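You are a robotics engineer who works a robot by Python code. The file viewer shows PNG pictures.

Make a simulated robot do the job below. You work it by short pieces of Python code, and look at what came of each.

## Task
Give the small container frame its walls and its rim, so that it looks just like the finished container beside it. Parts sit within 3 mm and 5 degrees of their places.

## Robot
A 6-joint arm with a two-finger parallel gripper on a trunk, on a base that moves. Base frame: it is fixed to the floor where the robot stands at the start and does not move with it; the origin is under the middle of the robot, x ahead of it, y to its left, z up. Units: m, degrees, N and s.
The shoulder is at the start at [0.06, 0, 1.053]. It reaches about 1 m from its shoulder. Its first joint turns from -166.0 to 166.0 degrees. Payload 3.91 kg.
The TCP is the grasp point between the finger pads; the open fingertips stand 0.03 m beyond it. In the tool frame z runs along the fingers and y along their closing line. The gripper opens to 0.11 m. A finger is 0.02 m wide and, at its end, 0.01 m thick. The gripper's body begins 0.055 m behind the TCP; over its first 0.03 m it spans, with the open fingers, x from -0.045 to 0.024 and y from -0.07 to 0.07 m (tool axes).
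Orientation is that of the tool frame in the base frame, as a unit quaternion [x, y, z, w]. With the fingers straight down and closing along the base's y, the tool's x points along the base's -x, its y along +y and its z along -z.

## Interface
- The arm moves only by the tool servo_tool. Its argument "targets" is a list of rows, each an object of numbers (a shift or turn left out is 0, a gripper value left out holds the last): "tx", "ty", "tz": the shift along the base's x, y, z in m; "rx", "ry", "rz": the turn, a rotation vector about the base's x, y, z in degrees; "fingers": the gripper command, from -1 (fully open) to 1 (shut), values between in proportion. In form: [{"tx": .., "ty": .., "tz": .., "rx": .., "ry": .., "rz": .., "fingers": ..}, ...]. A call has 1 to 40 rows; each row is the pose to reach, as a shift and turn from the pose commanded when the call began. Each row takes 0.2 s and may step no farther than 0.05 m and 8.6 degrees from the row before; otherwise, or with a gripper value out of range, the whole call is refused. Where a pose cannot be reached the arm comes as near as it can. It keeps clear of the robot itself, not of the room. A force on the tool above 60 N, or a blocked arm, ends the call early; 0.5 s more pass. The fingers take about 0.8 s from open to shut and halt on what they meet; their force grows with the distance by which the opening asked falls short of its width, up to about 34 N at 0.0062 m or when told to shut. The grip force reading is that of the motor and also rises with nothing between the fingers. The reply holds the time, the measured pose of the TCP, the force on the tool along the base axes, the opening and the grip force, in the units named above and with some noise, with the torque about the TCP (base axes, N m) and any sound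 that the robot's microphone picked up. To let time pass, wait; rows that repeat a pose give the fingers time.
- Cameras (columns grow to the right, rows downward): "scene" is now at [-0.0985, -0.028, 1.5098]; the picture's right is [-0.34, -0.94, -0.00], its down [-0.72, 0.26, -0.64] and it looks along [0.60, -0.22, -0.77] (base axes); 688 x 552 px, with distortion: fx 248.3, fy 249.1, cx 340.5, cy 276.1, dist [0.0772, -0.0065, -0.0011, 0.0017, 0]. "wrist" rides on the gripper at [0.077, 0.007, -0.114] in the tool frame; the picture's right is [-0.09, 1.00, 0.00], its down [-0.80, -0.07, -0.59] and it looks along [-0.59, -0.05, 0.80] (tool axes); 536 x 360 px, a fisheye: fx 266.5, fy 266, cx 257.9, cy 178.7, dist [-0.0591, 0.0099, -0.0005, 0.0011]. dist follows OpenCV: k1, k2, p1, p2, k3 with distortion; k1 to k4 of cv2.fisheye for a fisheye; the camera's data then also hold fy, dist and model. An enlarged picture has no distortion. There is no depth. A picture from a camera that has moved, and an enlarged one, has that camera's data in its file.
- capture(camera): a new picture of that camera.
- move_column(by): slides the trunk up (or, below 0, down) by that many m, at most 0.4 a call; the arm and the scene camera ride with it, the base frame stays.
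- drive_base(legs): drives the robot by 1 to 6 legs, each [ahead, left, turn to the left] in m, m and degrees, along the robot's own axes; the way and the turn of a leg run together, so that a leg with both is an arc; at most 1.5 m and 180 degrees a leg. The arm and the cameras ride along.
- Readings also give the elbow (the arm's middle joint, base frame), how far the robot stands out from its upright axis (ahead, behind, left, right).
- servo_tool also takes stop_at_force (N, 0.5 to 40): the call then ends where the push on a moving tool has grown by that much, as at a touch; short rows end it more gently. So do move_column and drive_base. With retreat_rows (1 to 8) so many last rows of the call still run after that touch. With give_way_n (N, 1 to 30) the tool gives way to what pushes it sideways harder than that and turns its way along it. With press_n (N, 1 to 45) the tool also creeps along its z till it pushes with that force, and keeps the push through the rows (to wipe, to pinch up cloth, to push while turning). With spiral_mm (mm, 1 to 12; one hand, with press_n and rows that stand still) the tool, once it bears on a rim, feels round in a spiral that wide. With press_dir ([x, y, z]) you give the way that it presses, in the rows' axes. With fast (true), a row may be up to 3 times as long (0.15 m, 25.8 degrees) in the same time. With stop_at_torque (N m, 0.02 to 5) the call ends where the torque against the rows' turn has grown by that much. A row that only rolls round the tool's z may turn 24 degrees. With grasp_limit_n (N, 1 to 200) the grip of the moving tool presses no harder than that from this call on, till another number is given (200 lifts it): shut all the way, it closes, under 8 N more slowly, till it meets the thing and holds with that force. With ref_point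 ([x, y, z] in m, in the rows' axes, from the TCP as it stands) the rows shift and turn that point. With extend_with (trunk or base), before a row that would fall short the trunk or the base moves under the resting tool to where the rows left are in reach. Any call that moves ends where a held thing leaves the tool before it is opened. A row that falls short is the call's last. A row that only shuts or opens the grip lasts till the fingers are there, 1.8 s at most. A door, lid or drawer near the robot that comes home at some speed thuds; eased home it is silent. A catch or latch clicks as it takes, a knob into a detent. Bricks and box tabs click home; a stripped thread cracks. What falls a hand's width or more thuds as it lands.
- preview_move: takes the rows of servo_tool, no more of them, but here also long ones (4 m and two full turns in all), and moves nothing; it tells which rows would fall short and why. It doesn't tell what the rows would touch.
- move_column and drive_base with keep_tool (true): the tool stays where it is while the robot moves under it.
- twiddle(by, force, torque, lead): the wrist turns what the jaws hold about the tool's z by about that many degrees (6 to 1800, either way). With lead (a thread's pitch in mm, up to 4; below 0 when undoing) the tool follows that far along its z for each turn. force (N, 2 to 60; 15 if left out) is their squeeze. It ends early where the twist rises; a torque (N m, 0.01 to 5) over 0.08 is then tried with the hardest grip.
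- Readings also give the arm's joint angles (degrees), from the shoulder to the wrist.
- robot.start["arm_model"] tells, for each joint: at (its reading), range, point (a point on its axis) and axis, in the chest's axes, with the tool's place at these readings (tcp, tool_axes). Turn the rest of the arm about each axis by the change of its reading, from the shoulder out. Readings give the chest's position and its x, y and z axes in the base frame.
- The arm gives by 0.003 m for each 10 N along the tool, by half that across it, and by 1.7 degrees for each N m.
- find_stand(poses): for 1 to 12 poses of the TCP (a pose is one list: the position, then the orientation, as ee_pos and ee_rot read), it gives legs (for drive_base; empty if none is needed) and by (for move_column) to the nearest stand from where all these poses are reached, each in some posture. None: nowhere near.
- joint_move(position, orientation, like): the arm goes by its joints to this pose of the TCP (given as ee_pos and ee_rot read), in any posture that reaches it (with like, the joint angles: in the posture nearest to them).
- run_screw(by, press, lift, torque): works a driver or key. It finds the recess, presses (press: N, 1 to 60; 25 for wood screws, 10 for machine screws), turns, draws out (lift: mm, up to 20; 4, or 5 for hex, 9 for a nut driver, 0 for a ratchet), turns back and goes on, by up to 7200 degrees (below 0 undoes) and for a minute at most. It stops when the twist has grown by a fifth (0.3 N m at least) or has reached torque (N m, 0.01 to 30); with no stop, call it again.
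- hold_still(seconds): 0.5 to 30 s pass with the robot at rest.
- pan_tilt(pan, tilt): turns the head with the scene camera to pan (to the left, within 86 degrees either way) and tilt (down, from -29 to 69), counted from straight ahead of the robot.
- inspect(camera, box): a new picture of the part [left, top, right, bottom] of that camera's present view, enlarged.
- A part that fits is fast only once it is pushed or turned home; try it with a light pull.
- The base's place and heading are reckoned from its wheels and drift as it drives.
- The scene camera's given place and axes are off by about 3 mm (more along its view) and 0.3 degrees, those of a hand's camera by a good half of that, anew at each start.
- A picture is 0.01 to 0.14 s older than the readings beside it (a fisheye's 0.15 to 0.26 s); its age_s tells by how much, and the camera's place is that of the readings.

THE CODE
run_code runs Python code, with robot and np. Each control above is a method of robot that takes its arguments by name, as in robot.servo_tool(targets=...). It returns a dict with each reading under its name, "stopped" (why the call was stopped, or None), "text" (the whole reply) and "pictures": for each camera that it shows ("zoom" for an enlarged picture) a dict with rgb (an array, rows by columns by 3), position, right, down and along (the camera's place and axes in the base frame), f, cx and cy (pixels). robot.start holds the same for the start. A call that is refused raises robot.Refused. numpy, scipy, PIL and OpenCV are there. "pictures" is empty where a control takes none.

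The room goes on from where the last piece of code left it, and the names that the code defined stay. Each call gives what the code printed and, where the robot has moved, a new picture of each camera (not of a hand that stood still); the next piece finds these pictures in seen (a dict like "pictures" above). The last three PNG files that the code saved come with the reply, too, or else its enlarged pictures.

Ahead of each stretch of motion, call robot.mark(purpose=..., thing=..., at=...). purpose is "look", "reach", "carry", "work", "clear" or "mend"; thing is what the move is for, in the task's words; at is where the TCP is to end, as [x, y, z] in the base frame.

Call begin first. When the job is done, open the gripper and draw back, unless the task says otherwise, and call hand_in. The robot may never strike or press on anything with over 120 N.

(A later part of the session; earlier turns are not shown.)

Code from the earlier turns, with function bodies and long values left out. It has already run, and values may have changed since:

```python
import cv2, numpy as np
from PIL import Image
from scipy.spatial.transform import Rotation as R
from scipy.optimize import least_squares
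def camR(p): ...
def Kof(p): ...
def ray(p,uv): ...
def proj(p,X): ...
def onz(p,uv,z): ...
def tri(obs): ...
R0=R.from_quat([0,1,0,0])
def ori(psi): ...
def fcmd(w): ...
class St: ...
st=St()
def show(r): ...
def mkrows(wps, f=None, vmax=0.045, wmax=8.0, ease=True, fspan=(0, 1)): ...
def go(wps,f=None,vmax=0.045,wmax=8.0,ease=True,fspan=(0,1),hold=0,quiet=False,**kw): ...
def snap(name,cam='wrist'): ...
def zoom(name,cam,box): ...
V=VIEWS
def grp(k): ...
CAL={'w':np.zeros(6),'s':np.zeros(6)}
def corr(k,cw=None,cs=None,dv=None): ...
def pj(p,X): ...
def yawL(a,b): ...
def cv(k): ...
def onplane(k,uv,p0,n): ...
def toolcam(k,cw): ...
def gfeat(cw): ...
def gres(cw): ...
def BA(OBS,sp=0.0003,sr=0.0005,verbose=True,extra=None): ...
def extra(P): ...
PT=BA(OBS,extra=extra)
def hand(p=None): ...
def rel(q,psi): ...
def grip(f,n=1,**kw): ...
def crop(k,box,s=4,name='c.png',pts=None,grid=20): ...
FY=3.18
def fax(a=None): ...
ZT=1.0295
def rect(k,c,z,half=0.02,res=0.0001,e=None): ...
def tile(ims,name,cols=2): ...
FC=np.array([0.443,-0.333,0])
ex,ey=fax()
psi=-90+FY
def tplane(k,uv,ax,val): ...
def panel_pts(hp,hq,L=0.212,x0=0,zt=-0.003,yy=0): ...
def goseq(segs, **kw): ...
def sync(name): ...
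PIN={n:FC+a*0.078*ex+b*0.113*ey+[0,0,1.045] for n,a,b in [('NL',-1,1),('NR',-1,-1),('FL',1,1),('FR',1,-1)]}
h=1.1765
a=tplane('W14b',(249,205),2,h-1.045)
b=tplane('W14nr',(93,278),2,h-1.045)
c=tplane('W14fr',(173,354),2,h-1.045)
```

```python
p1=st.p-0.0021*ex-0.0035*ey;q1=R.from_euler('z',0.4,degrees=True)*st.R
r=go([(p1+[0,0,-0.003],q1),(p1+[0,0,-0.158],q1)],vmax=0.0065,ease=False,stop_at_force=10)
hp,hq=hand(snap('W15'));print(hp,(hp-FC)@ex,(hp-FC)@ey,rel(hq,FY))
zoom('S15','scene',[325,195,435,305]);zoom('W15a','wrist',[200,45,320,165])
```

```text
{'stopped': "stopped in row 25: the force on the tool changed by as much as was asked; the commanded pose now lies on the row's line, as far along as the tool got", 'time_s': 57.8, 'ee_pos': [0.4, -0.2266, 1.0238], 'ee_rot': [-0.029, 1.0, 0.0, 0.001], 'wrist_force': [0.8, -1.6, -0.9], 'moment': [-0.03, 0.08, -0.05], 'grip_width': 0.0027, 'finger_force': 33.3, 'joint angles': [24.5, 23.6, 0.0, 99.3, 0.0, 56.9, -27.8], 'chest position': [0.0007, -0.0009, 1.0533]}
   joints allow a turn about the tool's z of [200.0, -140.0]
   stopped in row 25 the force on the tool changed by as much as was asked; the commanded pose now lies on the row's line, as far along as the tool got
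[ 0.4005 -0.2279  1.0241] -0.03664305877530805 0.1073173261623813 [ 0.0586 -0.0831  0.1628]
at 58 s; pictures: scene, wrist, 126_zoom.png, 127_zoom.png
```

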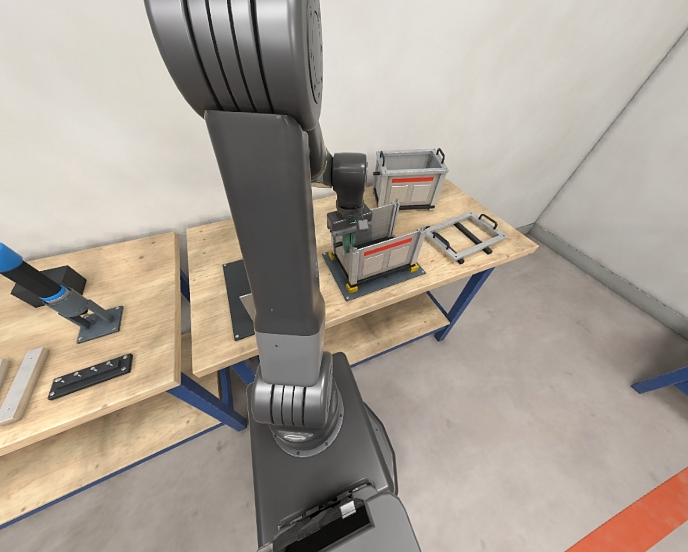

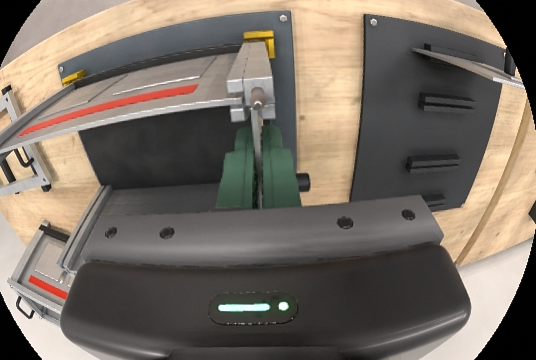

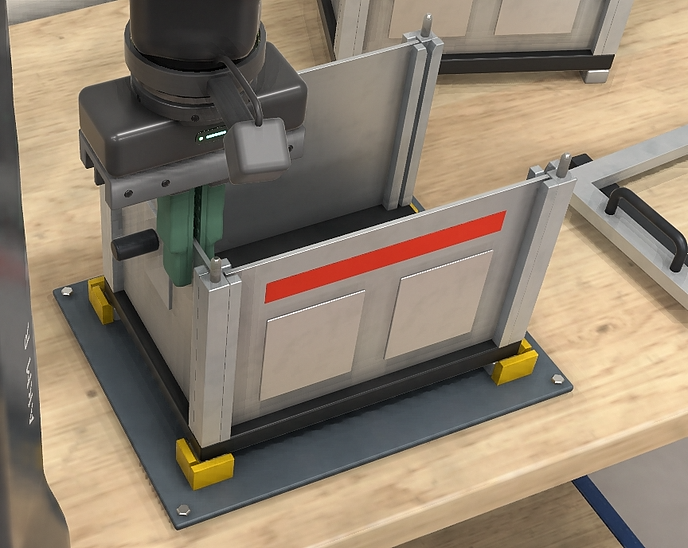

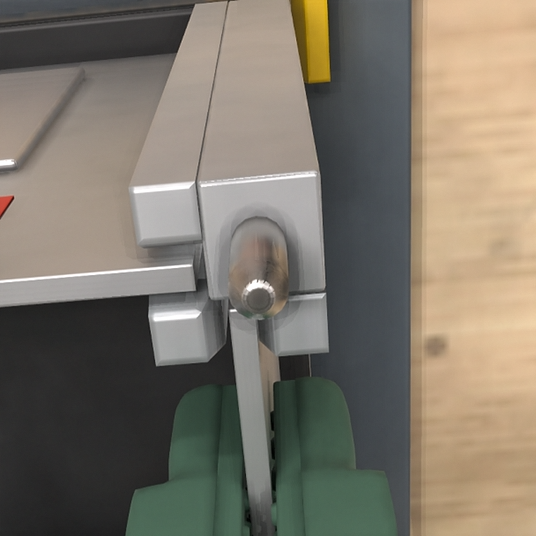

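```python
st.p=np.array([0.4002,-0.2270,1.0238]);st.R=ori(FY+0.15)
robot.mark(purpose='clear',thing='first short wall',at=[st.p[0],st.p[1],1.09])
r=grip(fcmd(0.04))
c1=(PT['p1L']+PT['p1R'])/2+0.0075*ex+0.035*ey; tgt=np.array([c1[0],c1[1],0.9965]);q=ori(-86.8)
robot.mark(purpose='reach',thing='second short wall',at=tgt.tolist())
p=st.p;t=tgt+[0.0003,-0.0005,0]
r=goseq([([([p[0],p[1],1.078],st.R),([p[0]-0.005,p[1]+0.03,1.105],ori(-5)),([t[0]+0.005,t[1]-0.025,1.09],ori(-82)),([t[0],t[1],1.06],q)],None,dict(vmax=0.045)),([(t,q)],None,dict(vmax=0.03))])
hp,hq=hand(snap('W16'));print(tgt,hp,rel(hq,-86.8))
zoom('W16a','wrist',[190,45,320,175])
```

```text
{'stopped': None, 'time_s': 58.8, 'ee_pos': [0.4003, -0.2251, 1.0245], 'ee_rot': [-0.03, 1.0, -0.001, 0.0], 'wrist_force': [0.0, 0.2, 0.6], 'moment': [0.01, 0.04, -0.01], 'grip_width': 0.0397, 'finger_force': 0.0, 'joint angles': [24.4, 23.7, 0.0, 99.2, 0.0, 56.9, -27.8], 'chest position': [0.0007, -0.0006, 1.0534]}
   mean force [0.01, -0.8, 0.38]
   joints allow a turn about the tool's z of [200.0, -140.0]
{'stopped': None, 'time_s': 62.8, 'ee_pos': [0.34, 0.0564, 0.9952], 'ee_rot': [0.684, 0.729, 0.002, 0.002], 'wrist_force': [-0.2, -0.4, 0.1], 'moment': [0.0, 0.0, 0.0], 'grip_width': 0.0397, 'finger_force': 0.0, 'joint angles': [-24.9, 12.9, 0.0, 120.1, -0.1, 46.8, 111.4], 'chest position': [0.0005, 0.0007, 1.054]}
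   joints allow a turn about the tool's z of [60.0, -280.0]
[0.3409 0.058  0.9965] [0.3386 0.0566 0.9964] [ 0.0167 -0.1968  0.3653]
at 63 s; pictures: scene, wrist, 133_zoom.png
```

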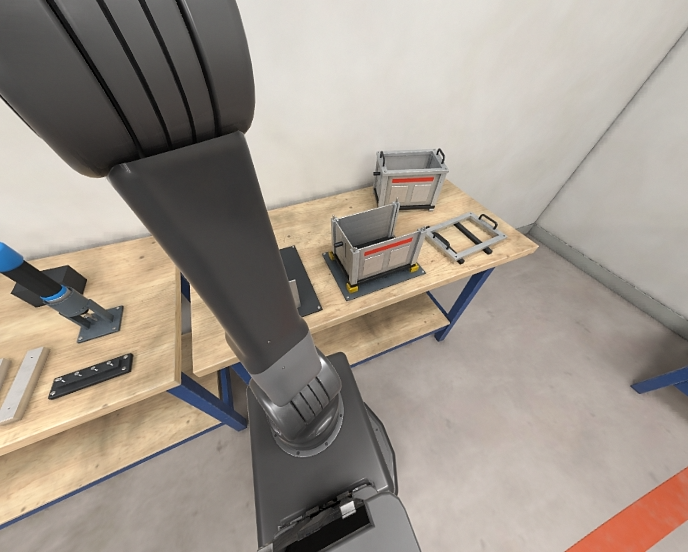

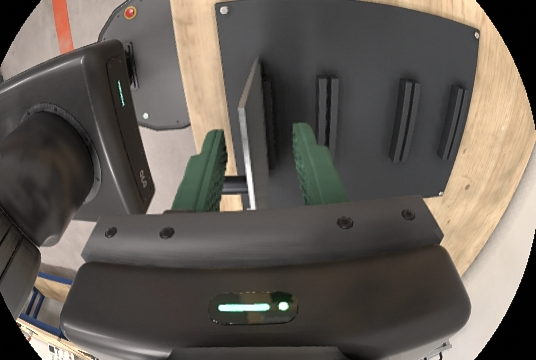

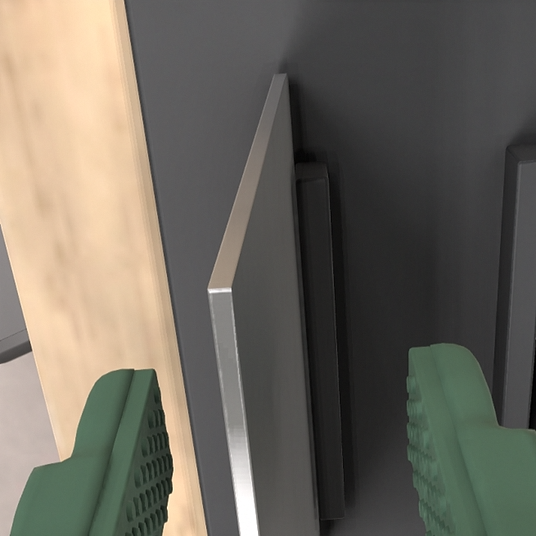

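```python
foot=tplane('W16a',(281,74),2,0.996-0.8645);top=tplane('W16a',(220,290),2,-0.0042);print(foot,top)
d=(top[0]-0.036)*ey+foot[1]*ex;print(d)
assert np.linalg.norm(d)<0.006
w=dict(tx=d[0],ty=d[1],rz=-0.3)
r=robot.servo_tool(targets=[dict(w,fingers=fcmd(0.028)),dict(w,fingers=1.0)]);st.f=1.;st.last=r;show(r)
hp,hq=hand(snap('W17'));print(hp,rel(hq,-86.8))
```

```text
[0.0364 0.0024 0.1315] [ 0.0368 -0.0049 -0.0042]
[0.0024 0.0009 0.    ]
{'stopped': None, 'time_s': 63.7, 'ee_pos': [0.3412, 0.0584, 0.9962], 'ee_rot': [0.688, 0.726, 0.0, -0.001], 'wrist_force': [-1.3, -0.5, -0.6], 'moment': [0.0, 0.21, 0.03], 'grip_width': 0.0029, 'finger_force': 34.4, 'joint angles': [-24.8, 13.4, 0.0, 119.5, 0.1, 47.2, 111.6], 'chest position': [0.0004, 0.0008, 1.054]}
   joints allow a turn about the tool's z of [60.0, -280.0]
[0.342  0.0581 0.9968] [ 0.0003  0.14   -0.0091]
at 64 s; pictures: scene, wrist
```

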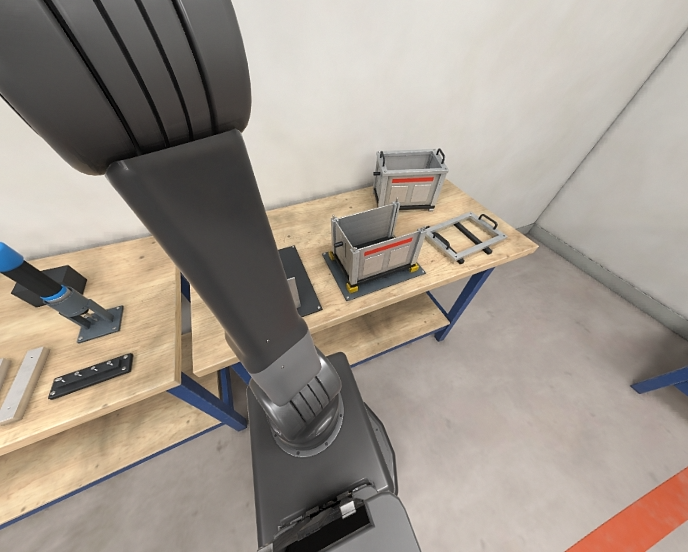

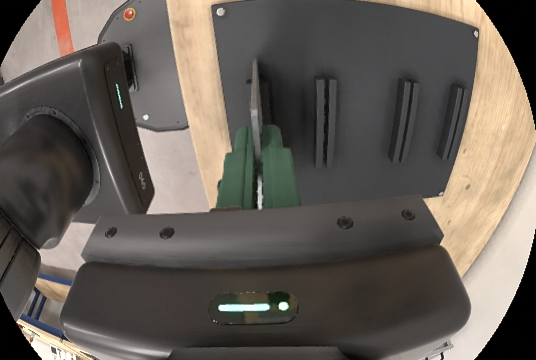

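```python
st.p=np.array([0.3414,0.0580,0.9963]);st.R=ori(-86.85)
tgt=FC+[0,0,1.178]-0.1118*ey-0.0368*ex
p=st.p;q=ori(FY+0.45);t=tgt+[0.0003,0,0.001]
wp=[([p[0],p[1],1.08],st.R),([0.35,0.03,1.17],ori(-78)),([0.36,-0.04,1.212],ori(-62)),([0.408,-0.41,1.218],q),(t+[0,0,0.025],q),(t,q)]
robot.mark(purpose='carry',thing='second short wall',at=(tgt*[1,1,0]+[0,0,1.025]).tolist())
r=goseq([(wp,None,dict(vmax=0.045))])
hp,hq=hand(snap('W18'));print(hp,hp-tgt,rel(hq,FY));snap('S18','scene')
zoom('W18a','wrist',[200,45,320,165]);zoom('W18b','wrist',[222,25,292,95]);zoom('W18rim','wrist',[60,50,235,200])
```

```text
{'stopped': None, 'time_s': 68.1, 'ee_pos': [0.4149, -0.4446, 1.1783], 'ee_rot': [-0.031, 1.0, 0.003, 0.0], 'wrist_force': [0.1, -0.4, -2.5], 'moment': [0.0, 0.13, 0.03], 'grip_width': 0.0029, 'finger_force': 34.6, 'joint angles': [44.9, 34.8, 0.0, 55.2, 0.2, 90.1, -48.3], 'chest position': [0.0002, -0.0016, 1.0533]}
   joints allow a turn about the tool's z of [220.0, -120.0]
[ 0.4161 -0.4466  1.1786] [0.0036 0.0001 0.0006] [0.3151 0.0641 0.2341]
at 68 s; pictures: scene, wrist, 142_zoom.png, 143_zoom.png, 144_zoom.png
```

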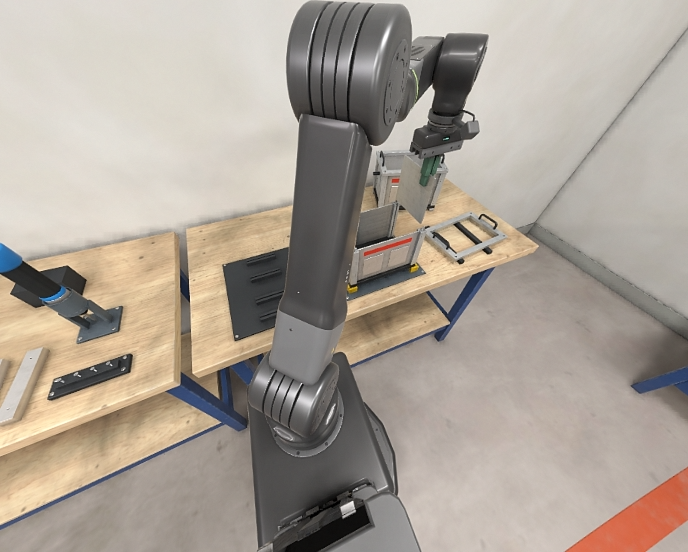

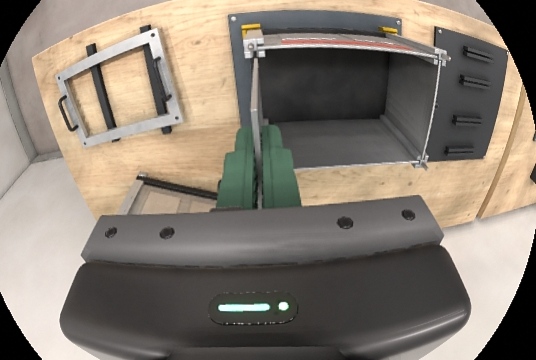

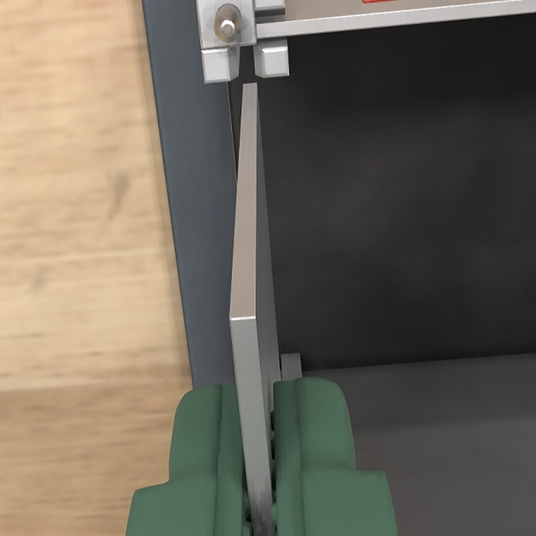

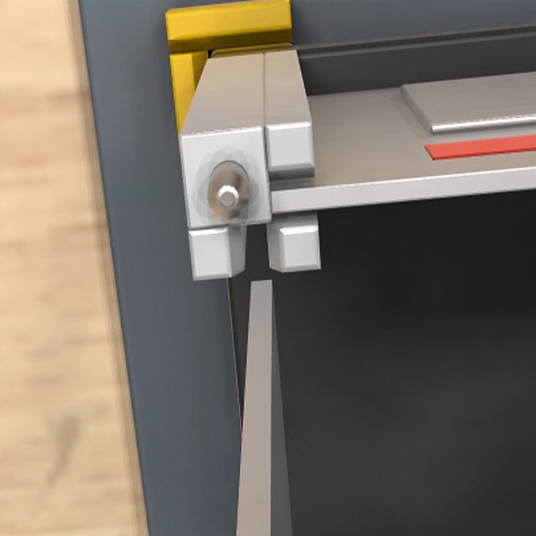

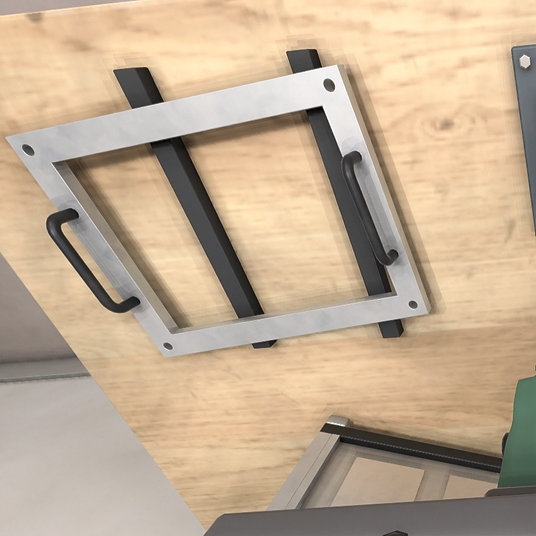

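```python
h=1.1783
zoom('W18nl','wrist',[420,35,460,75]);zoom('W18fl','wrist',[402,140,442,180])
zoom('W18r1','wrist',[135,18,185,68]);zoom('W18r2','wrist',[48,55,98,105]);zoom('W18r3','wrist',[150,90,200,140]);zoom('W18r4','wrist',[60,108,110,158])
print('wall foot',tplane('W18b',(261,281),2,0.1332),'top',tplane('W18a',(243,318),2,-0.0038))
print('pin',tplane('W18b',(227,196),2,h-1.045))
for nm,uv in [('outer',(181,135)),('core in',(189,227)),('core in2',(271,221)),('lip end',(193,279)),('lip in',(229,277)),('inner lip',(284,271)),('inner lip2',(321,268))]: print(nm,tplane('W18b',uv,2,h-ZT))
print('foot outer',tplane('W18b',(211,57),2,h-0.8883),'FR foot inner',tplane('W18a',(300,353),2,h-0.8883))
I=lambda k:Image.fromarray(V[k]['rgb'])
tile([I('W18nl'),I('W18fl')],'a.png');tile([I('W18r2'),I('W18r1'),I('W18r4'),I('W18r3')],'b.png')
```

```text
wall foot [0.0349 0.0002 0.1332] top [ 0.0351  0.0006 -0.0038]
pin [ 0.0464 -0.0037  0.1333]
outer [ 0.0529 -0.0103  0.1488]
core in [ 0.0406 -0.0105  0.1488]
core in2 [0.0404 0.0021 0.1488]
lip end [ 0.0334 -0.0108  0.1488]
lip in [ 0.0332 -0.0051  0.1488]
inner lip [0.0333 0.0035 0.1488]
inner lip2 [0.0332 0.0093 0.1488]
foot outer [ 0.0532 -0.0106  0.29  ] FR foot inner [-0.0978  0.0082  0.29  ]
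at 68 s; pictures: a.png, b.png
```

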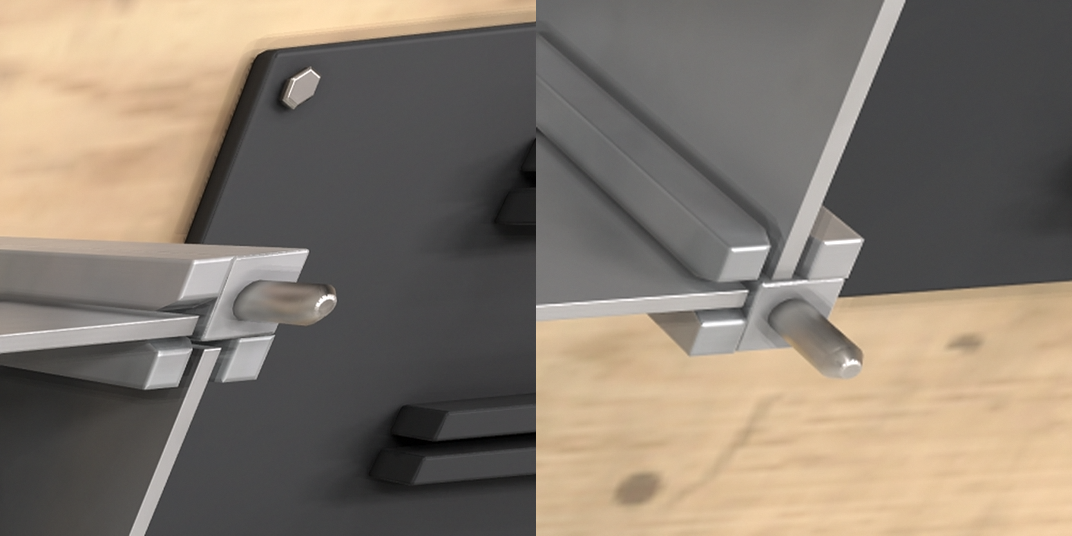

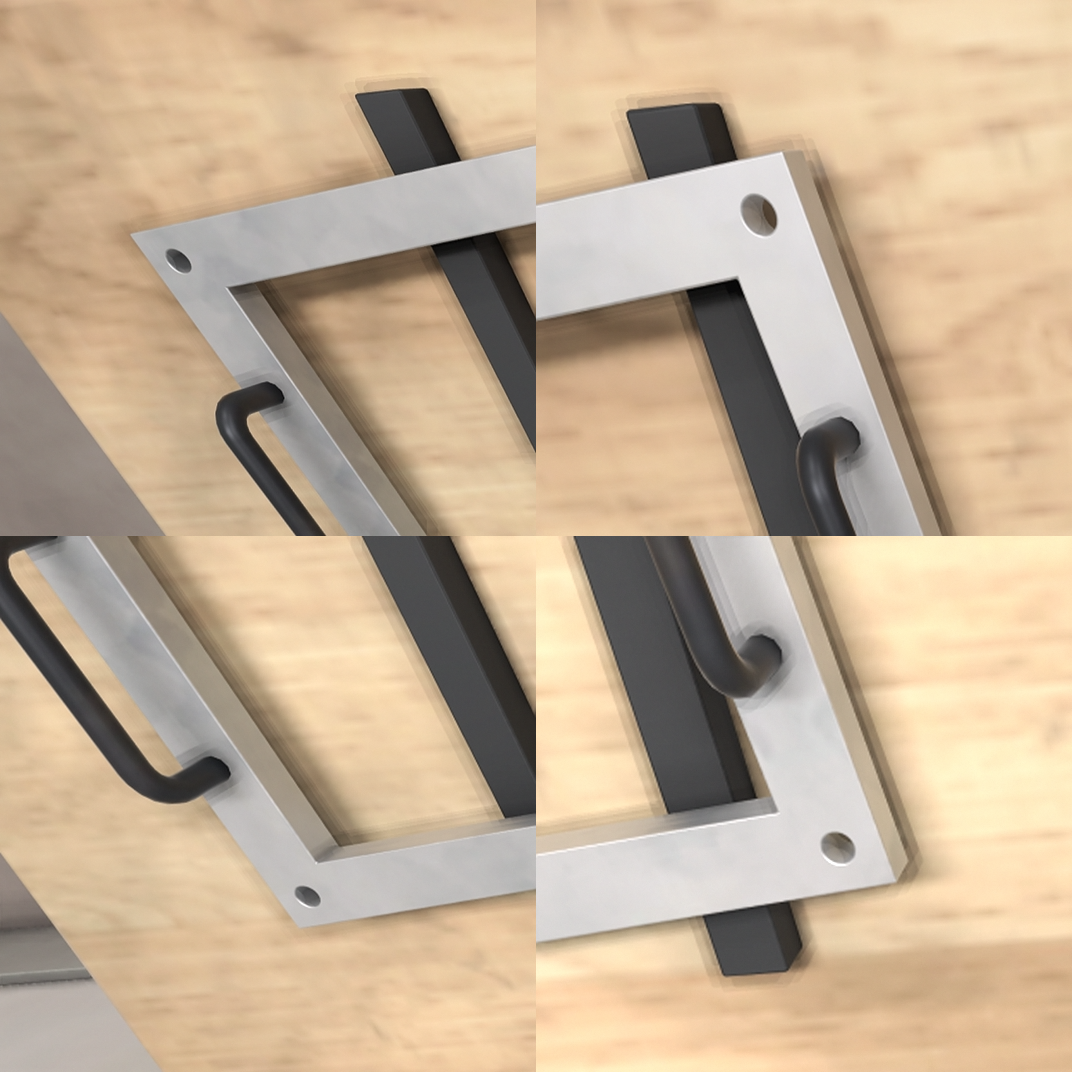

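```python
a=tplane('W18b',(227,196),2,h-1.045);b=tplane('W18nl',(328,304),2,h-1.045);c=tplane('W18fl',(312,368),2,h-1.045)
print(a,b,c,np.degrees(np.arctan2(b[0]-a[0],b[1]-a[1])),np.degrees(np.arctan2(c[1]-b[1],b[0]-c[0])))
def pnp(obs,x0=None):
    # obs: (view, uv, point in frame coords) -> pose of frame in tool coords
    def res(x):
        q=R.from_rotvec(x[3:])*R0.inv()
        return np.concatenate([pj(toolcam(k,CAL['w']),q.apply(P)+x[:3])-uv for k,uv,P in obs])
    s=least_squares(res,np.r_[0,0,0.15,0,0,0.] if x0 is None else x0);return s.x,res(s.x)
obs=[('W18b',(227,196),(-.078,-.113,.0155)),('W18nl',(328,304),(-.078,.113,.0155)),('W18fl',(312,368),(.078,.113,.0155)),('W18b',(181,135),(-.085,-.12,0)),('W18b',(211,57),(-.085,-.12,-.141)),('W18b',(321,268),(-.065,-.10,0)),('W18a',(300,353),(.065,-.10,-.141)),('W18nl',(308,250),(-.085,.12,0)),('W18fl',(181,281),(.065,.10,0))]
x,e=pnp(obs);print(x[:3],np.degrees(x[3:]),e.round(1))
q=R.from_rotvec(x[3:])*R0.inv();print(q.apply([[-.072,-.11,0],[.072,-.11,0]])+x[:3])
```

```text
[ 0.0464 -0.0037  0.1333] [0.0462 0.2217 0.1333] [-0.109   0.2208  0.1333] -0.04717571679518203 -0.3334071006160359
[-0.0324  0.1087  0.1488] [ 0.157  -0.2984  0.3951] [ -0.8  -0.5  -4.5   8.6  -2.5  11.7  -3.6  -3.6  -2.1   2.8  -1.3  -0.4  -0.9   0.2   4.2   5.7  10.6 -22. ]
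[[ 0.0403 -0.0008  0.1489]
 [-0.1036 -0.0018  0.1481]]
at 68 s; pictures: none, as the robot has not moved
```

```python
p1=st.p-0.0044*ex-0.0011*ey;q1=R.from_rotvec(np.radians([-0.1,0,-0.3]))*st.R
r=go([(p1+[0,0,-0.003],q1),(p1+[0,0,-0.160],q1)],vmax=0.0065,ease=False,stop_at_force=10)
hp,hq=hand(snap('W19'));print(hp,(hp-FC)@ex,(hp-FC)@ey,rel(hq,FY))
zoom('S19','scene',[345,185,465,305]);zoom('W19a','wrist',[200,45,320,165])
```

```text
{'stopped': "stopped in row 25: the force on the tool changed by as much as was asked; the commanded pose now lies on the row's line, as far along as the tool got", 'time_s': 75.4, 'ee_pos': [0.4097, -0.4479, 1.0236], 'ee_rot': [-0.029, 1.0, 0.002, -0.001], 'wrist_force': [-0.1, -0.1, 0.0], 'moment': [-0.01, 0.08, -0.06], 'grip_width': 0.0029, 'finger_force': 34.1, 'joint angles': [45.4, 41.4, 0.0, 70.1, 0.2, 68.6, -48.8], 'chest position': [0.0001, -0.0015, 1.0532]}
   joints allow a turn about the tool's z of [220.0, -120.0]
   stopped in row 25 the force on the tool changed by as much as was asked; the commanded pose now lies on the row's line, as far along as the tool got
[ 0.4106 -0.4477  1.0246] -0.03866793676261492 -0.11271737104568715 [0.3327 0.0254 0.1962]
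at 75 s; pictures: scene, wrist, 154_zoom.png, 155_zoom.png
```

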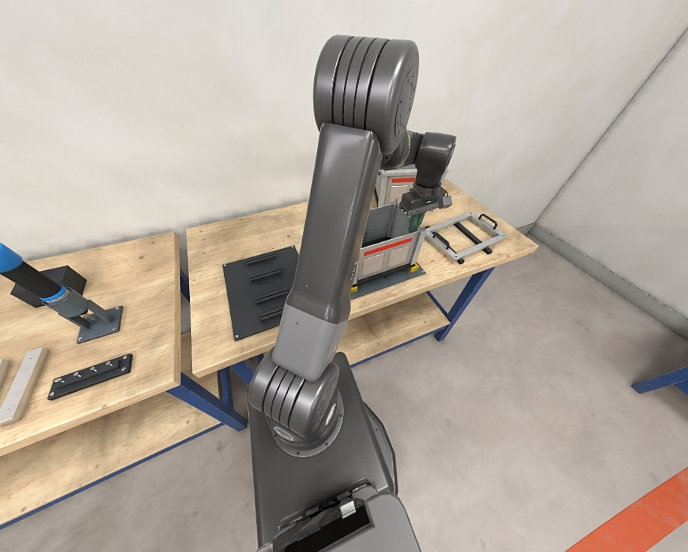

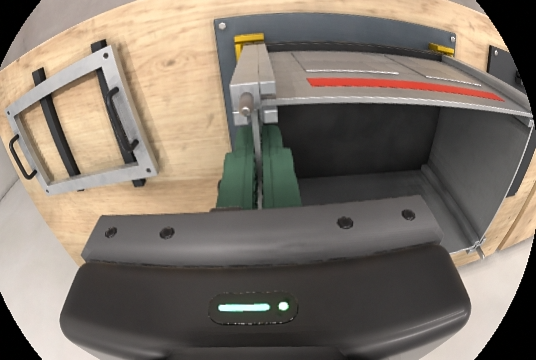

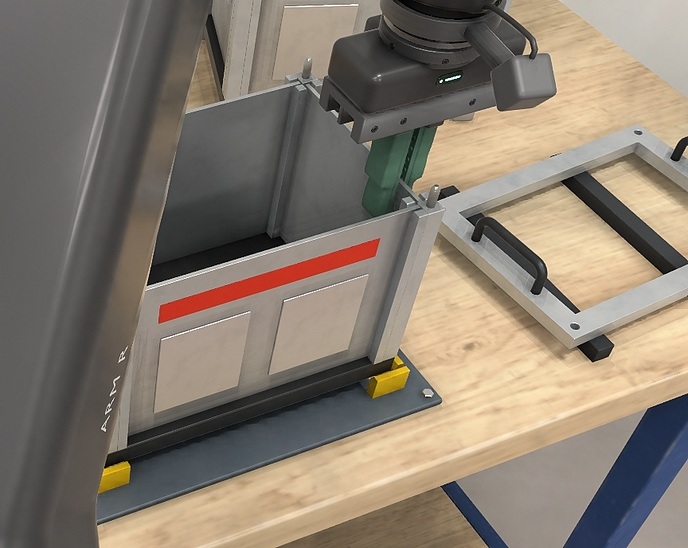

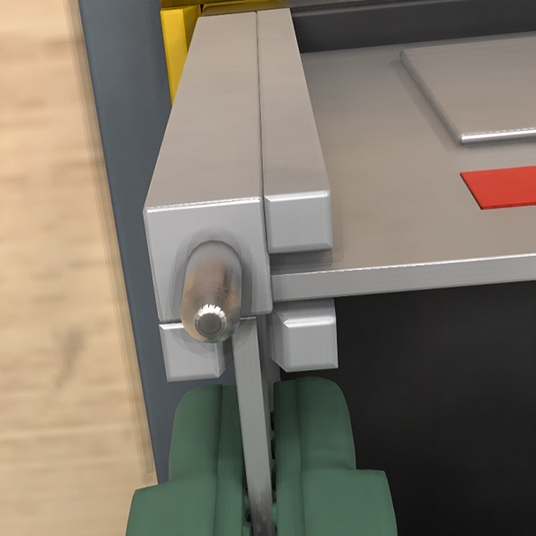

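```python
zoom('W19r1','wrist',[82,32,132,82]);zoom('W19r3','wrist',[125,142,175,192])
zoom('S19r','scene',[418,205,512,280])
tile([I('W19r1'),I('W19r3')],'a.png');I('S19r').save('b.png')
for n_,a,b in [('NL',('W18r1',(222,214)),('Z1',(374,363))),('NR',('W18r2',(179,261)),('Z1',(530,294))),('FR',('W18r4',(308,360)),('Z1',(422,217))),('FL',('W18r3',(302,312)),('W1rim',(491,354)))]:
    print(n_,tri([(cv(a[0]),a[1]),(cv(b[0]),b[1])]),onz(cv(a[0]),a[1],0.878))
```

```text
NL (array([ 0.3533, -0.6114,  0.8787]), [np.float64(1.2), np.float64(1.2)]) [ 0.3526 -0.6128  0.878 ]
NR (array([ 0.3857, -0.8365,  0.8783]), [np.float64(0.5), np.float64(0.5)]) [ 0.3856 -0.8374  0.878 ]
FR (array([ 0.5396, -0.8122,  0.8803]), [np.float64(0.5), np.float64(0.5)]) [ 0.5406 -0.8148  0.878 ]
FL (array([ 0.5098, -0.591 ,  0.8754]), [np.float64(0.6), np.float64(0.6)]) [ 0.5081 -0.5901  0.878 ]
at 75 s; pictures: a.png, b.png
```

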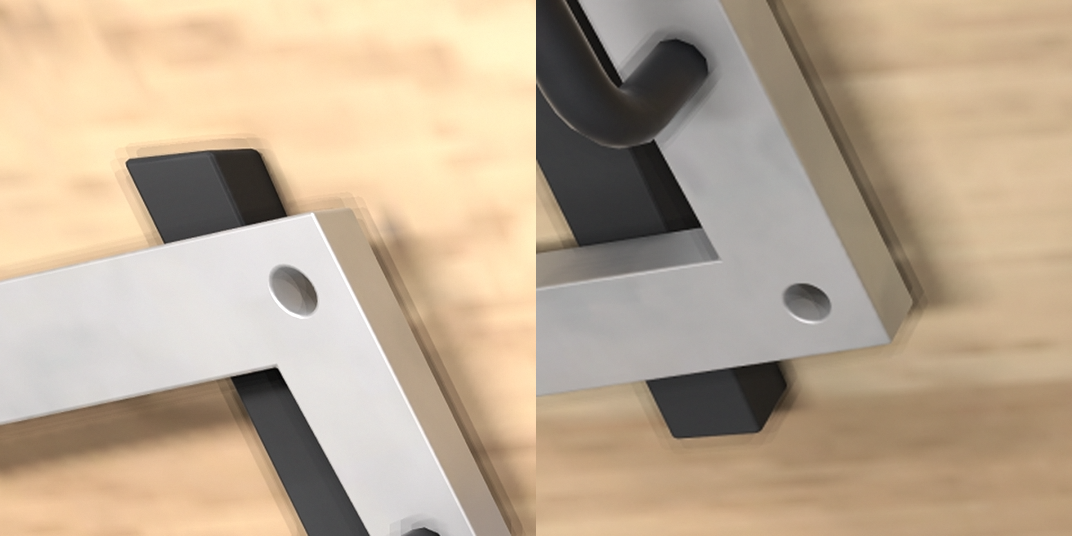

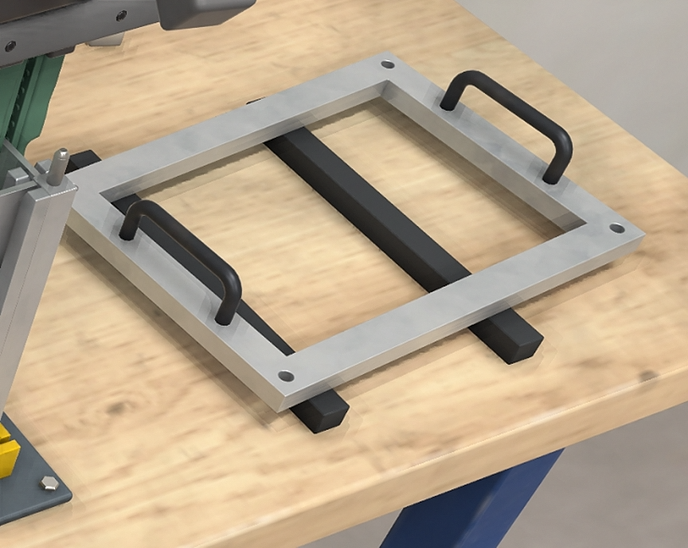

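```python
zr=0.878
H={n_:onz(cv(k),uv,zr) for n_,k,uv in [('NL','W18r1',(222,214)),('NR','W18r2',(179,261)),('FR','W18r4',(308,360)),('FL','W18r3',(302,312))]}
RC=np.mean(list(H.values()),axis=0);ry_=(yawL(H['NL'],H['NR'])+yawL(H['FL'],H['FR']))/2;print(RC,ry_,np.linalg.norm(H['NL']-H['NR']),np.linalg.norm(H['NL']-H['FL']))
rx_,rY=fax(ry_)
def rl(P): return np.array([(P-RC)@rx_,(P-RC)@rY,P[2]])
for nm,k,uv in [('outer NL','W18r1',(247,152)),('inner NL','W18r1',(202,277)),('outer NR','W18r2',(131,234)),('inner NR','W18r2',(227,287)),('outer FL','W18r3',(360,346)),('inner FL','W18r3',(241,276)),('outer FR','W18r4',(299,391)),('inner FR','W18r4',(318,326)),('hole a','W18r1',(205,211)),('hole b','W18r1',(241,217))]: print(nm,rl(onz(cv(k),uv,zr)))
c0=onz(cv('W19r1'),(314,212),zr);print('thick',onplane('W19r1',(355,209),c0,rY),c0)
c0=onz(cv('W19r3'),(354,343),zr);print('thick',onplane('W19r3',(376,307),c0,rY),c0)
for nm,k,uv in [('bar1 a','W18r1',(91,109)),('bar1 b','W18r1',(158,105)),('bar2 a','W18r2',(356,94)),('bar2 b','W18r2',(400,89)),('bar2 at rim','W18r2',(394,175)),('bar2 at rim','W18r2',(438,165))]: print(nm,rl(onz(cv(k),uv,0.867)),onz(cv(k),uv,0.867))
c0=onz(cv('W19r1'),(212,151),0.867);print('bar foot',onplane('W19r1',(260,150),c0,np.array([0,1.,0])),c0)
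print('table?',tri([(cv('W19r1'),(260,150)),(cv('W18r1'),(184,105)),(cv('S19r'),(314,434))]),tri([(cv('W19r1'),(212,151)),(cv('W18r1'),(158,105)),(cv('S19r'),(320,416))]))
print('rim corner top/bottom',tri([(cv('W19r1'),(314,212)),(cv('W18r1'),(247,152)),(cv('S19r'),(285,397))]),tri([(cv('W19r1'),(355,209)),(cv('W18r1'),(267,151)),(cv('S19r'),(280,412))]))
```

```text
[ 0.4467 -0.7138  0.878 ] 8.280436057236198 0.22703960862895547 0.15709279984685248
outer NL [-0.0879  0.1237  0.878 ]
inner NL [-0.0684  0.1039  0.878 ]
outer NR [-0.0882 -0.123   0.878 ]
inner NR [-0.0685 -0.1035  0.878 ]
outer FL [0.0883 0.1234 0.878 ]
inner FL [0.0684 0.1035 0.878 ]
outer FR [ 0.0878 -0.1233  0.878 ]
inner FR [ 0.0682 -0.1031  0.878 ]
hole a [-0.0797  0.1101  0.878 ]
hole b [-0.0773  0.1173  0.878 ]
thick [ 0.3412 -0.6043  0.8658] [ 0.341  -0.6044  0.878 ]
thick [ 0.5166 -0.5792  0.8671] [ 0.5161 -0.5793  0.878 ]
bar1 a [-0.1012  0.0899  0.867 ] [ 0.3337 -0.6394  0.867 ]
bar1 b [-0.0994  0.1044  0.867 ] [ 0.3334 -0.6248  0.867 ]
bar2 a [-0.1112 -0.0298  0.867 ] [ 0.341  -0.7593  0.867 ]
bar2 b [-0.1099 -0.0149  0.867 ] [ 0.3401 -0.7443  0.867 ]
bar2 at rim [-0.0889 -0.0327  0.867 ] [ 0.3634 -0.759   0.867 ]
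bar2 at rim [-0.089  -0.0163  0.867 ] [ 0.361  -0.7427  0.867 ]
bar foot [ 0.3325 -0.6244  0.8537] [ 0.3324 -0.6244  0.867 ]
table? (array([ 0.3333, -0.6234,  0.8545]), [np.float64(0.9), np.float64(0.8), np.float64(1.4)]) (array([ 0.3335, -0.623 ,  0.8675]), [np.float64(1.4), np.float64(1.4), np.float64(2.6)])
rim corner top/bottom (array([ 0.3418, -0.6029,  0.8793]), [np.float64(1.0), np.float64(0.6), np.float64(1.4)]) (array([ 0.3417, -0.6027,  0.8688]), [np.float64(0.6), np.float64(0.5), np.float64(0.3)])
at 75 s; pictures: none, as the robot has not moved
```

```python
g=RC-0.078*rx_+0.002*rY;g[2]=0.889;print(g)
print('table edge',onz(cv('S19r'),(687,362),0.855),onz(cv('S19r'),(205,540),0.855),onz(cv('W18rim'),(10,14),0.855),onz(cv('S1fr'),(175,547),0.855))
print('leg feet',onz(corr('S18'),(440,341),0.0),onz(corr('S18'),(243,430),0.0))
st.p=np.array([0.4101,-0.4475,1.024]);st.R=ori(FY+0.15)
q=ori(-90+ry_)
print(robot.preview_move(targets=mkrows([([0.41,-0.45,1.1],st.R),([g[0],g[1],1.0],q),(g,q)]))['text'])
print(robot.find_stand(poses=[list(g)+list(q.as_quat()),[g[0],g[1],1.1]+list(q.as_quat()),[0.365,-0.337,1.05]+list(ori(psi).as_quat())])['text'])
```

```text
[ 0.3692 -0.723   0.889 ]
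table edge [ 0.3116 -0.8265  0.855 ] [ 0.2946 -0.5334  0.855 ] [ 0.3096 -0.8192  0.855 ] [ 0.3078 -0.1843  0.855 ]
leg feet [ 0.374  -0.8639  0.    ] [0.3017 0.3716 0.    ]
would fall short: row 13 (row 13: joint 3 at its end (1 is at the shoulder); short by 0.011 m and 3.0 degrees; another posture of the arm reaches the last pose; with extend_with the robot looks for a place from which the rows are in reach)
legs: [[0.0, -0.225, 0.0]]
by: 0.0
at 75 s; pictures: scene, wrist
```

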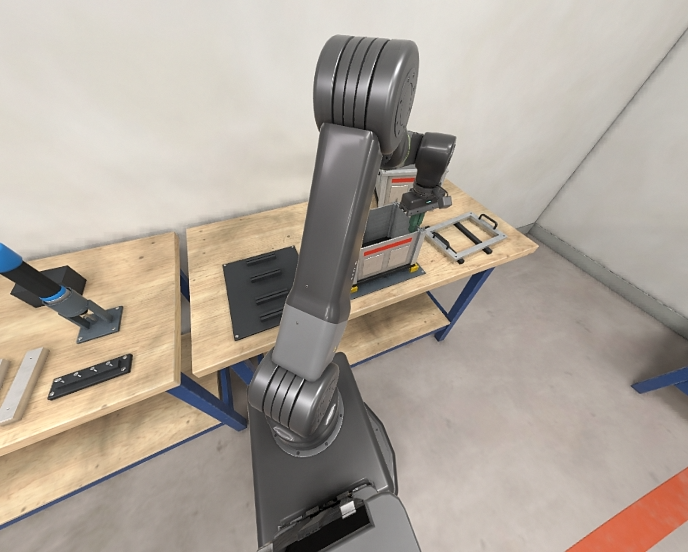

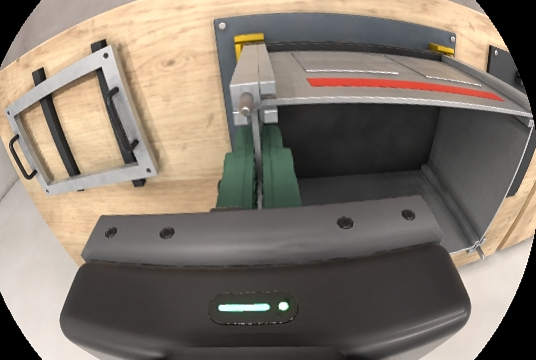

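```python
robot.mark(purpose='clear',thing='second short wall',at=[st.p[0],st.p[1],1.10])
r=grip(fcmd(0.045))
r=go([([st.p[0],st.p[1],1.10],st.R)],vmax=0.04)
robot.mark(purpose='reach',thing='rim',at=[0.41,-0.5975,1.10])
r=robot.drive_base(legs=[[0,-0.15,0]]);st.last=r;show(r);print(r['robot x, y, heading'])
hp,hq=hand(snap('W20'));print(hp,rel(hq,FY));snap('S20','scene')
```

```text
{'stopped': None, 'time_s': 76.5, 'ee_pos': [0.4101, -0.448, 1.0231], 'ee_rot': [-0.03, 1.0, 0.0, -0.001], 'wrist_force': [0.2, 0.5, 0.3], 'moment': [0.0, 0.05, -0.02], 'grip_width': 0.0451, 'finger_force': 0.1, 'joint angles': [45.3, 41.4, 0.0, 70.2, 0.0, 68.5, -48.7], 'chest position': [0.0002, -0.0016, 1.0533]}
   mean force [-0.23, -0.05, 0.14]
   joints allow a turn about the tool's z of [220.0, -120.0]
{'stopped': None, 'time_s': 77.5, 'ee_pos': [0.4102, -0.4472, 1.0978], 'ee_rot': [-0.03, 1.0, 0.0, -0.001], 'wrist_force': [1.1, 0.3, 0.2], 'moment': [0.02, 0.01, 0.02], 'grip_width': 0.0451, 'finger_force': 0.1, 'joint angles': [45.3, 37.2, 0.0, 64.4, 0.0, 78.5, -48.7], 'chest position': [0.0001, -0.0015, 1.0532]}
   joints allow a turn about the tool's z of [220.0, -120.0]
{'stopped': None, 'time_s': 79.2, 'ee_pos': [0.41, -0.6004, 1.098], 'ee_rot': [-0.03, 1.0, 0.001, -0.001], 'wrist_force': [0.0, -0.1, 0.5], 'moment': [0.0, -0.02, 0.01], 'grip_width': 0.0451, 'finger_force': 0.0, 'joint angles': [45.3, 37.3, 0.0, 64.3, 0.0, 78.5, -48.7], 'chest position': [0.0023, -0.1529, 1.0534]}
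[0.002, -0.1528, 0.1]
[ 0.4105 -0.6007  1.098 ] [0.1926 0.1135 0.0436]
at 79 s; pictures: scene, wrist
```

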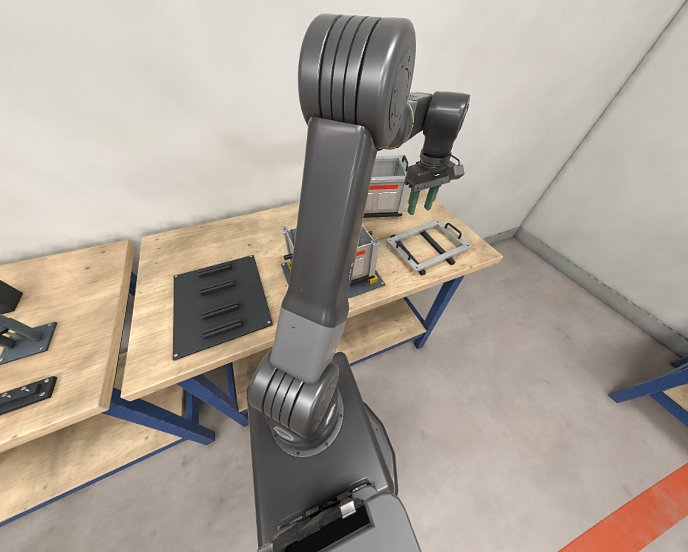

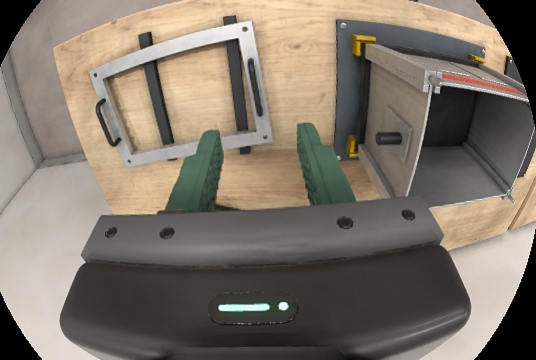

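```python
zoom('W20r1','wrist',[222,8,272,58]);zoom('W20r2','wrist',[78,52,128,102]);zoom('W20r3','wrist',[240,110,290,160]);zoom('W20r4','wrist',[108,130,158,180]);zoom('W20nr','wrist',[412,58,452,98])
zoom('S20fin','scene',[360,145,430,225])
tile([I('W20r2'),I('W20r1'),I('W20r4'),I('W20r3')],'b.png');tile([I('W20nr'),I('S20fin')],'a.png')
```

```text
at 79 s; pictures: b.png, a.png
```

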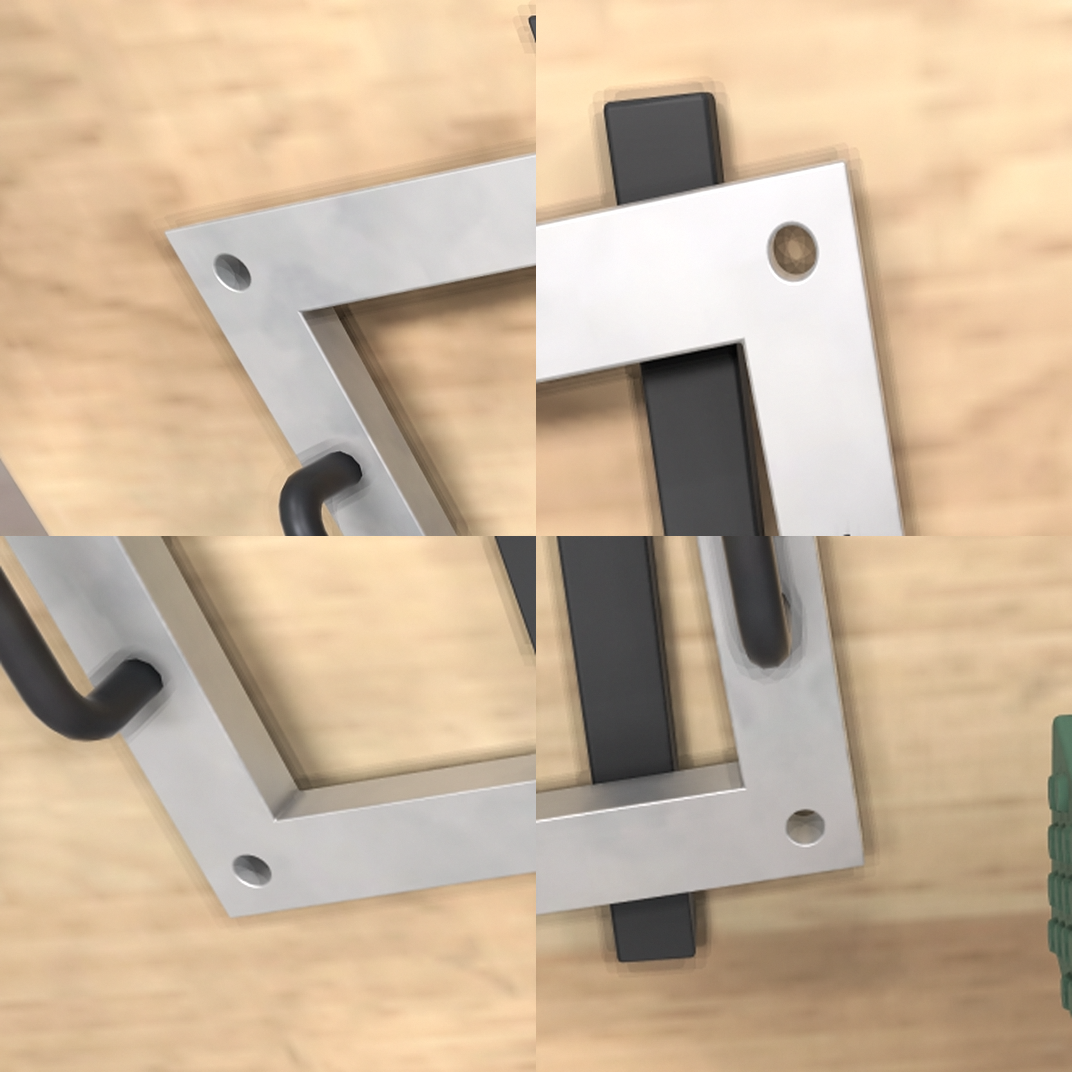

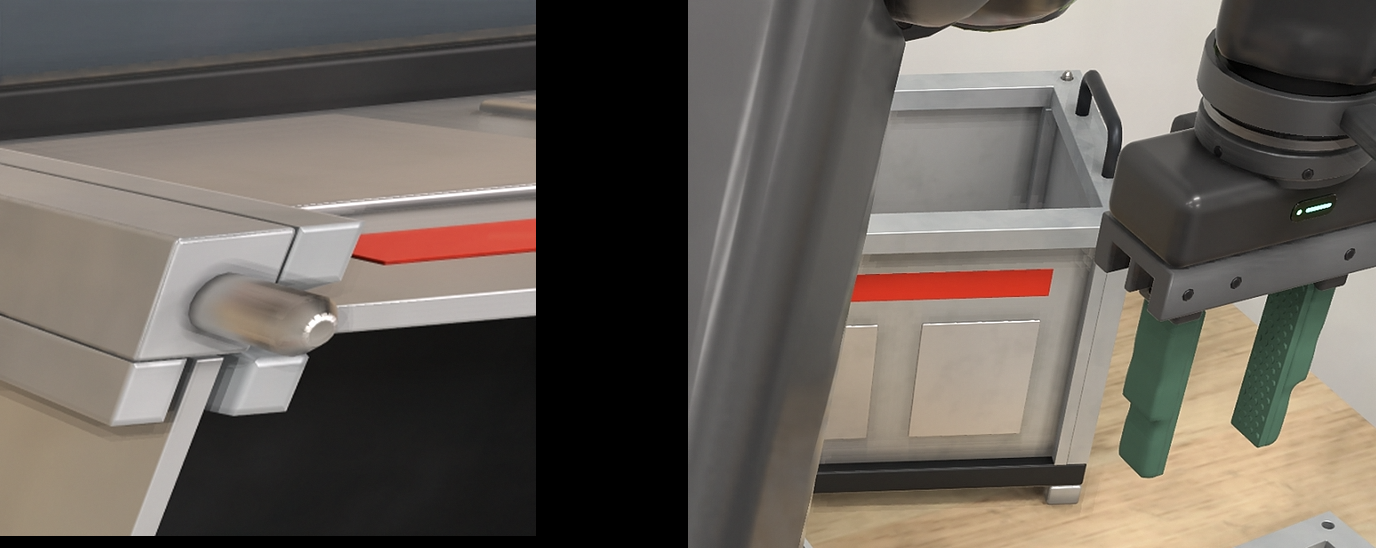

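```python
obs=[('W20r1',(257,251),(-.078,.113,0)),('W20r2',(232,273),(-.078,-.113,0)),('W20r3',(269,292),(.078,.113,0)),('W20r4',(252,335),(.078,-.113,0))]
def pnpw(obs,x0):
    def res(x): return np.concatenate([pj(cv(k),R.from_rotvec(x[3:]).apply(P)+x[:3])-uv for k,uv,P in obs])
    s=least_squares(res,x0);return s.x,res(s.x)
x,e=pnpw(obs,np.r_[RC,0,0,0.14]);print(x[:3],np.degrees(x[3:]),e.round(1))
print('NR pin now',onz(cv('W20nr'),(319,326),1.045),PIN['NR'])
RC=x[:3].copy();ry_=np.degrees(x[5]);rx_,rY=fax(ry_)
g=RC-0.078*rx_+0.002*rY;print(g)
st.p=np.array([0.4102,-0.6005,1.098]);st.R=ori(FY+0.15)
q=ori(-90+ry_-0.25);t=np.array([g[0],g[1],0.935])
robot.mark(purpose='reach',thing='rim',at=[g[0],g[1],0.89])
r=goseq([([([0.385,-0.69,1.06],ori(-50)),([g[0],g[1],0.97],q),(t,q)],fcmd(0.04),dict(vmax=0.04))])
hp,hq=hand(snap('W21'));print(hp,hp-t,rel(hq,-90+ry_));snap('S21','scene')
```

```text
[ 0.4439 -0.7158  0.8782] [ 0.1981 -0.0789  8.1286] [-0.7  0.6 -0.  -0.6  1.  -0.2 -0.2  0. ]
NR pin now [ 0.3678 -0.4571  1.045 ] [ 0.3714 -0.4502  1.045 ]
[ 0.3664 -0.7249  0.8782]
{'stopped': None, 'time_s': 82.4, 'ee_pos': [0.3682, -0.7246, 0.9357], 'ee_rot': [0.655, 0.755, 0.0, -0.003], 'wrist_force': [0.4, -0.3, 0.9], 'moment': [0.03, 0.01, 0.01], 'grip_width': 0.0397, 'finger_force': 0.1, 'joint angles': [55.8, 56.9, 0.0, 56.3, -0.1, 66.9, 26.1], 'chest position': [0.0014, -0.1533, 1.0524]}
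   joints allow a turn about the tool's z of [140.0, -190.0]
[ 0.368  -0.724   0.9354] [0.0015 0.0008 0.0004] [0.2049 0.1267 0.0334]
at 82 s; pictures: scene, wrist
```

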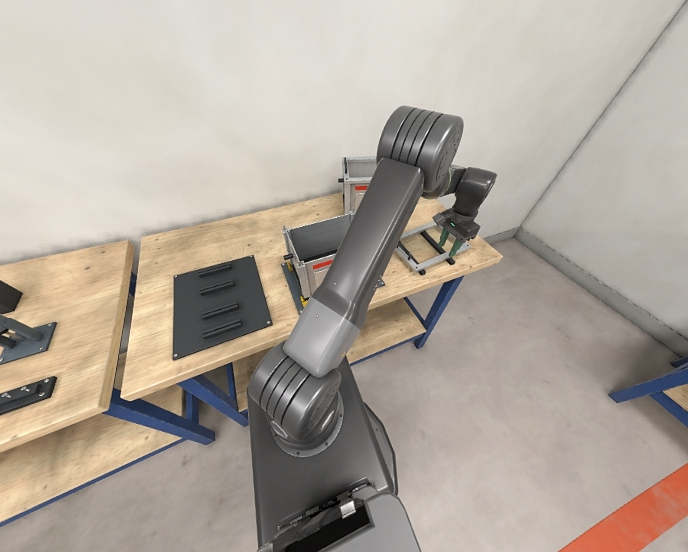

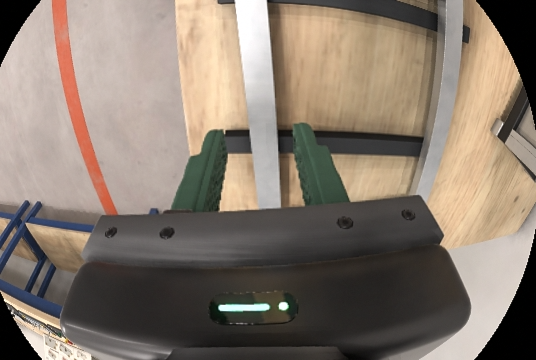

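```python
zoom('W21a','wrist',[150,0,370,100]);zoom('W21b','wrist',[205,105,315,215]);zoom('W21c','wrist',[400,0,480,200])
```

```text
at 82 s; pictures: 180_zoom.png, 181_zoom.png, 182_zoom.png
```

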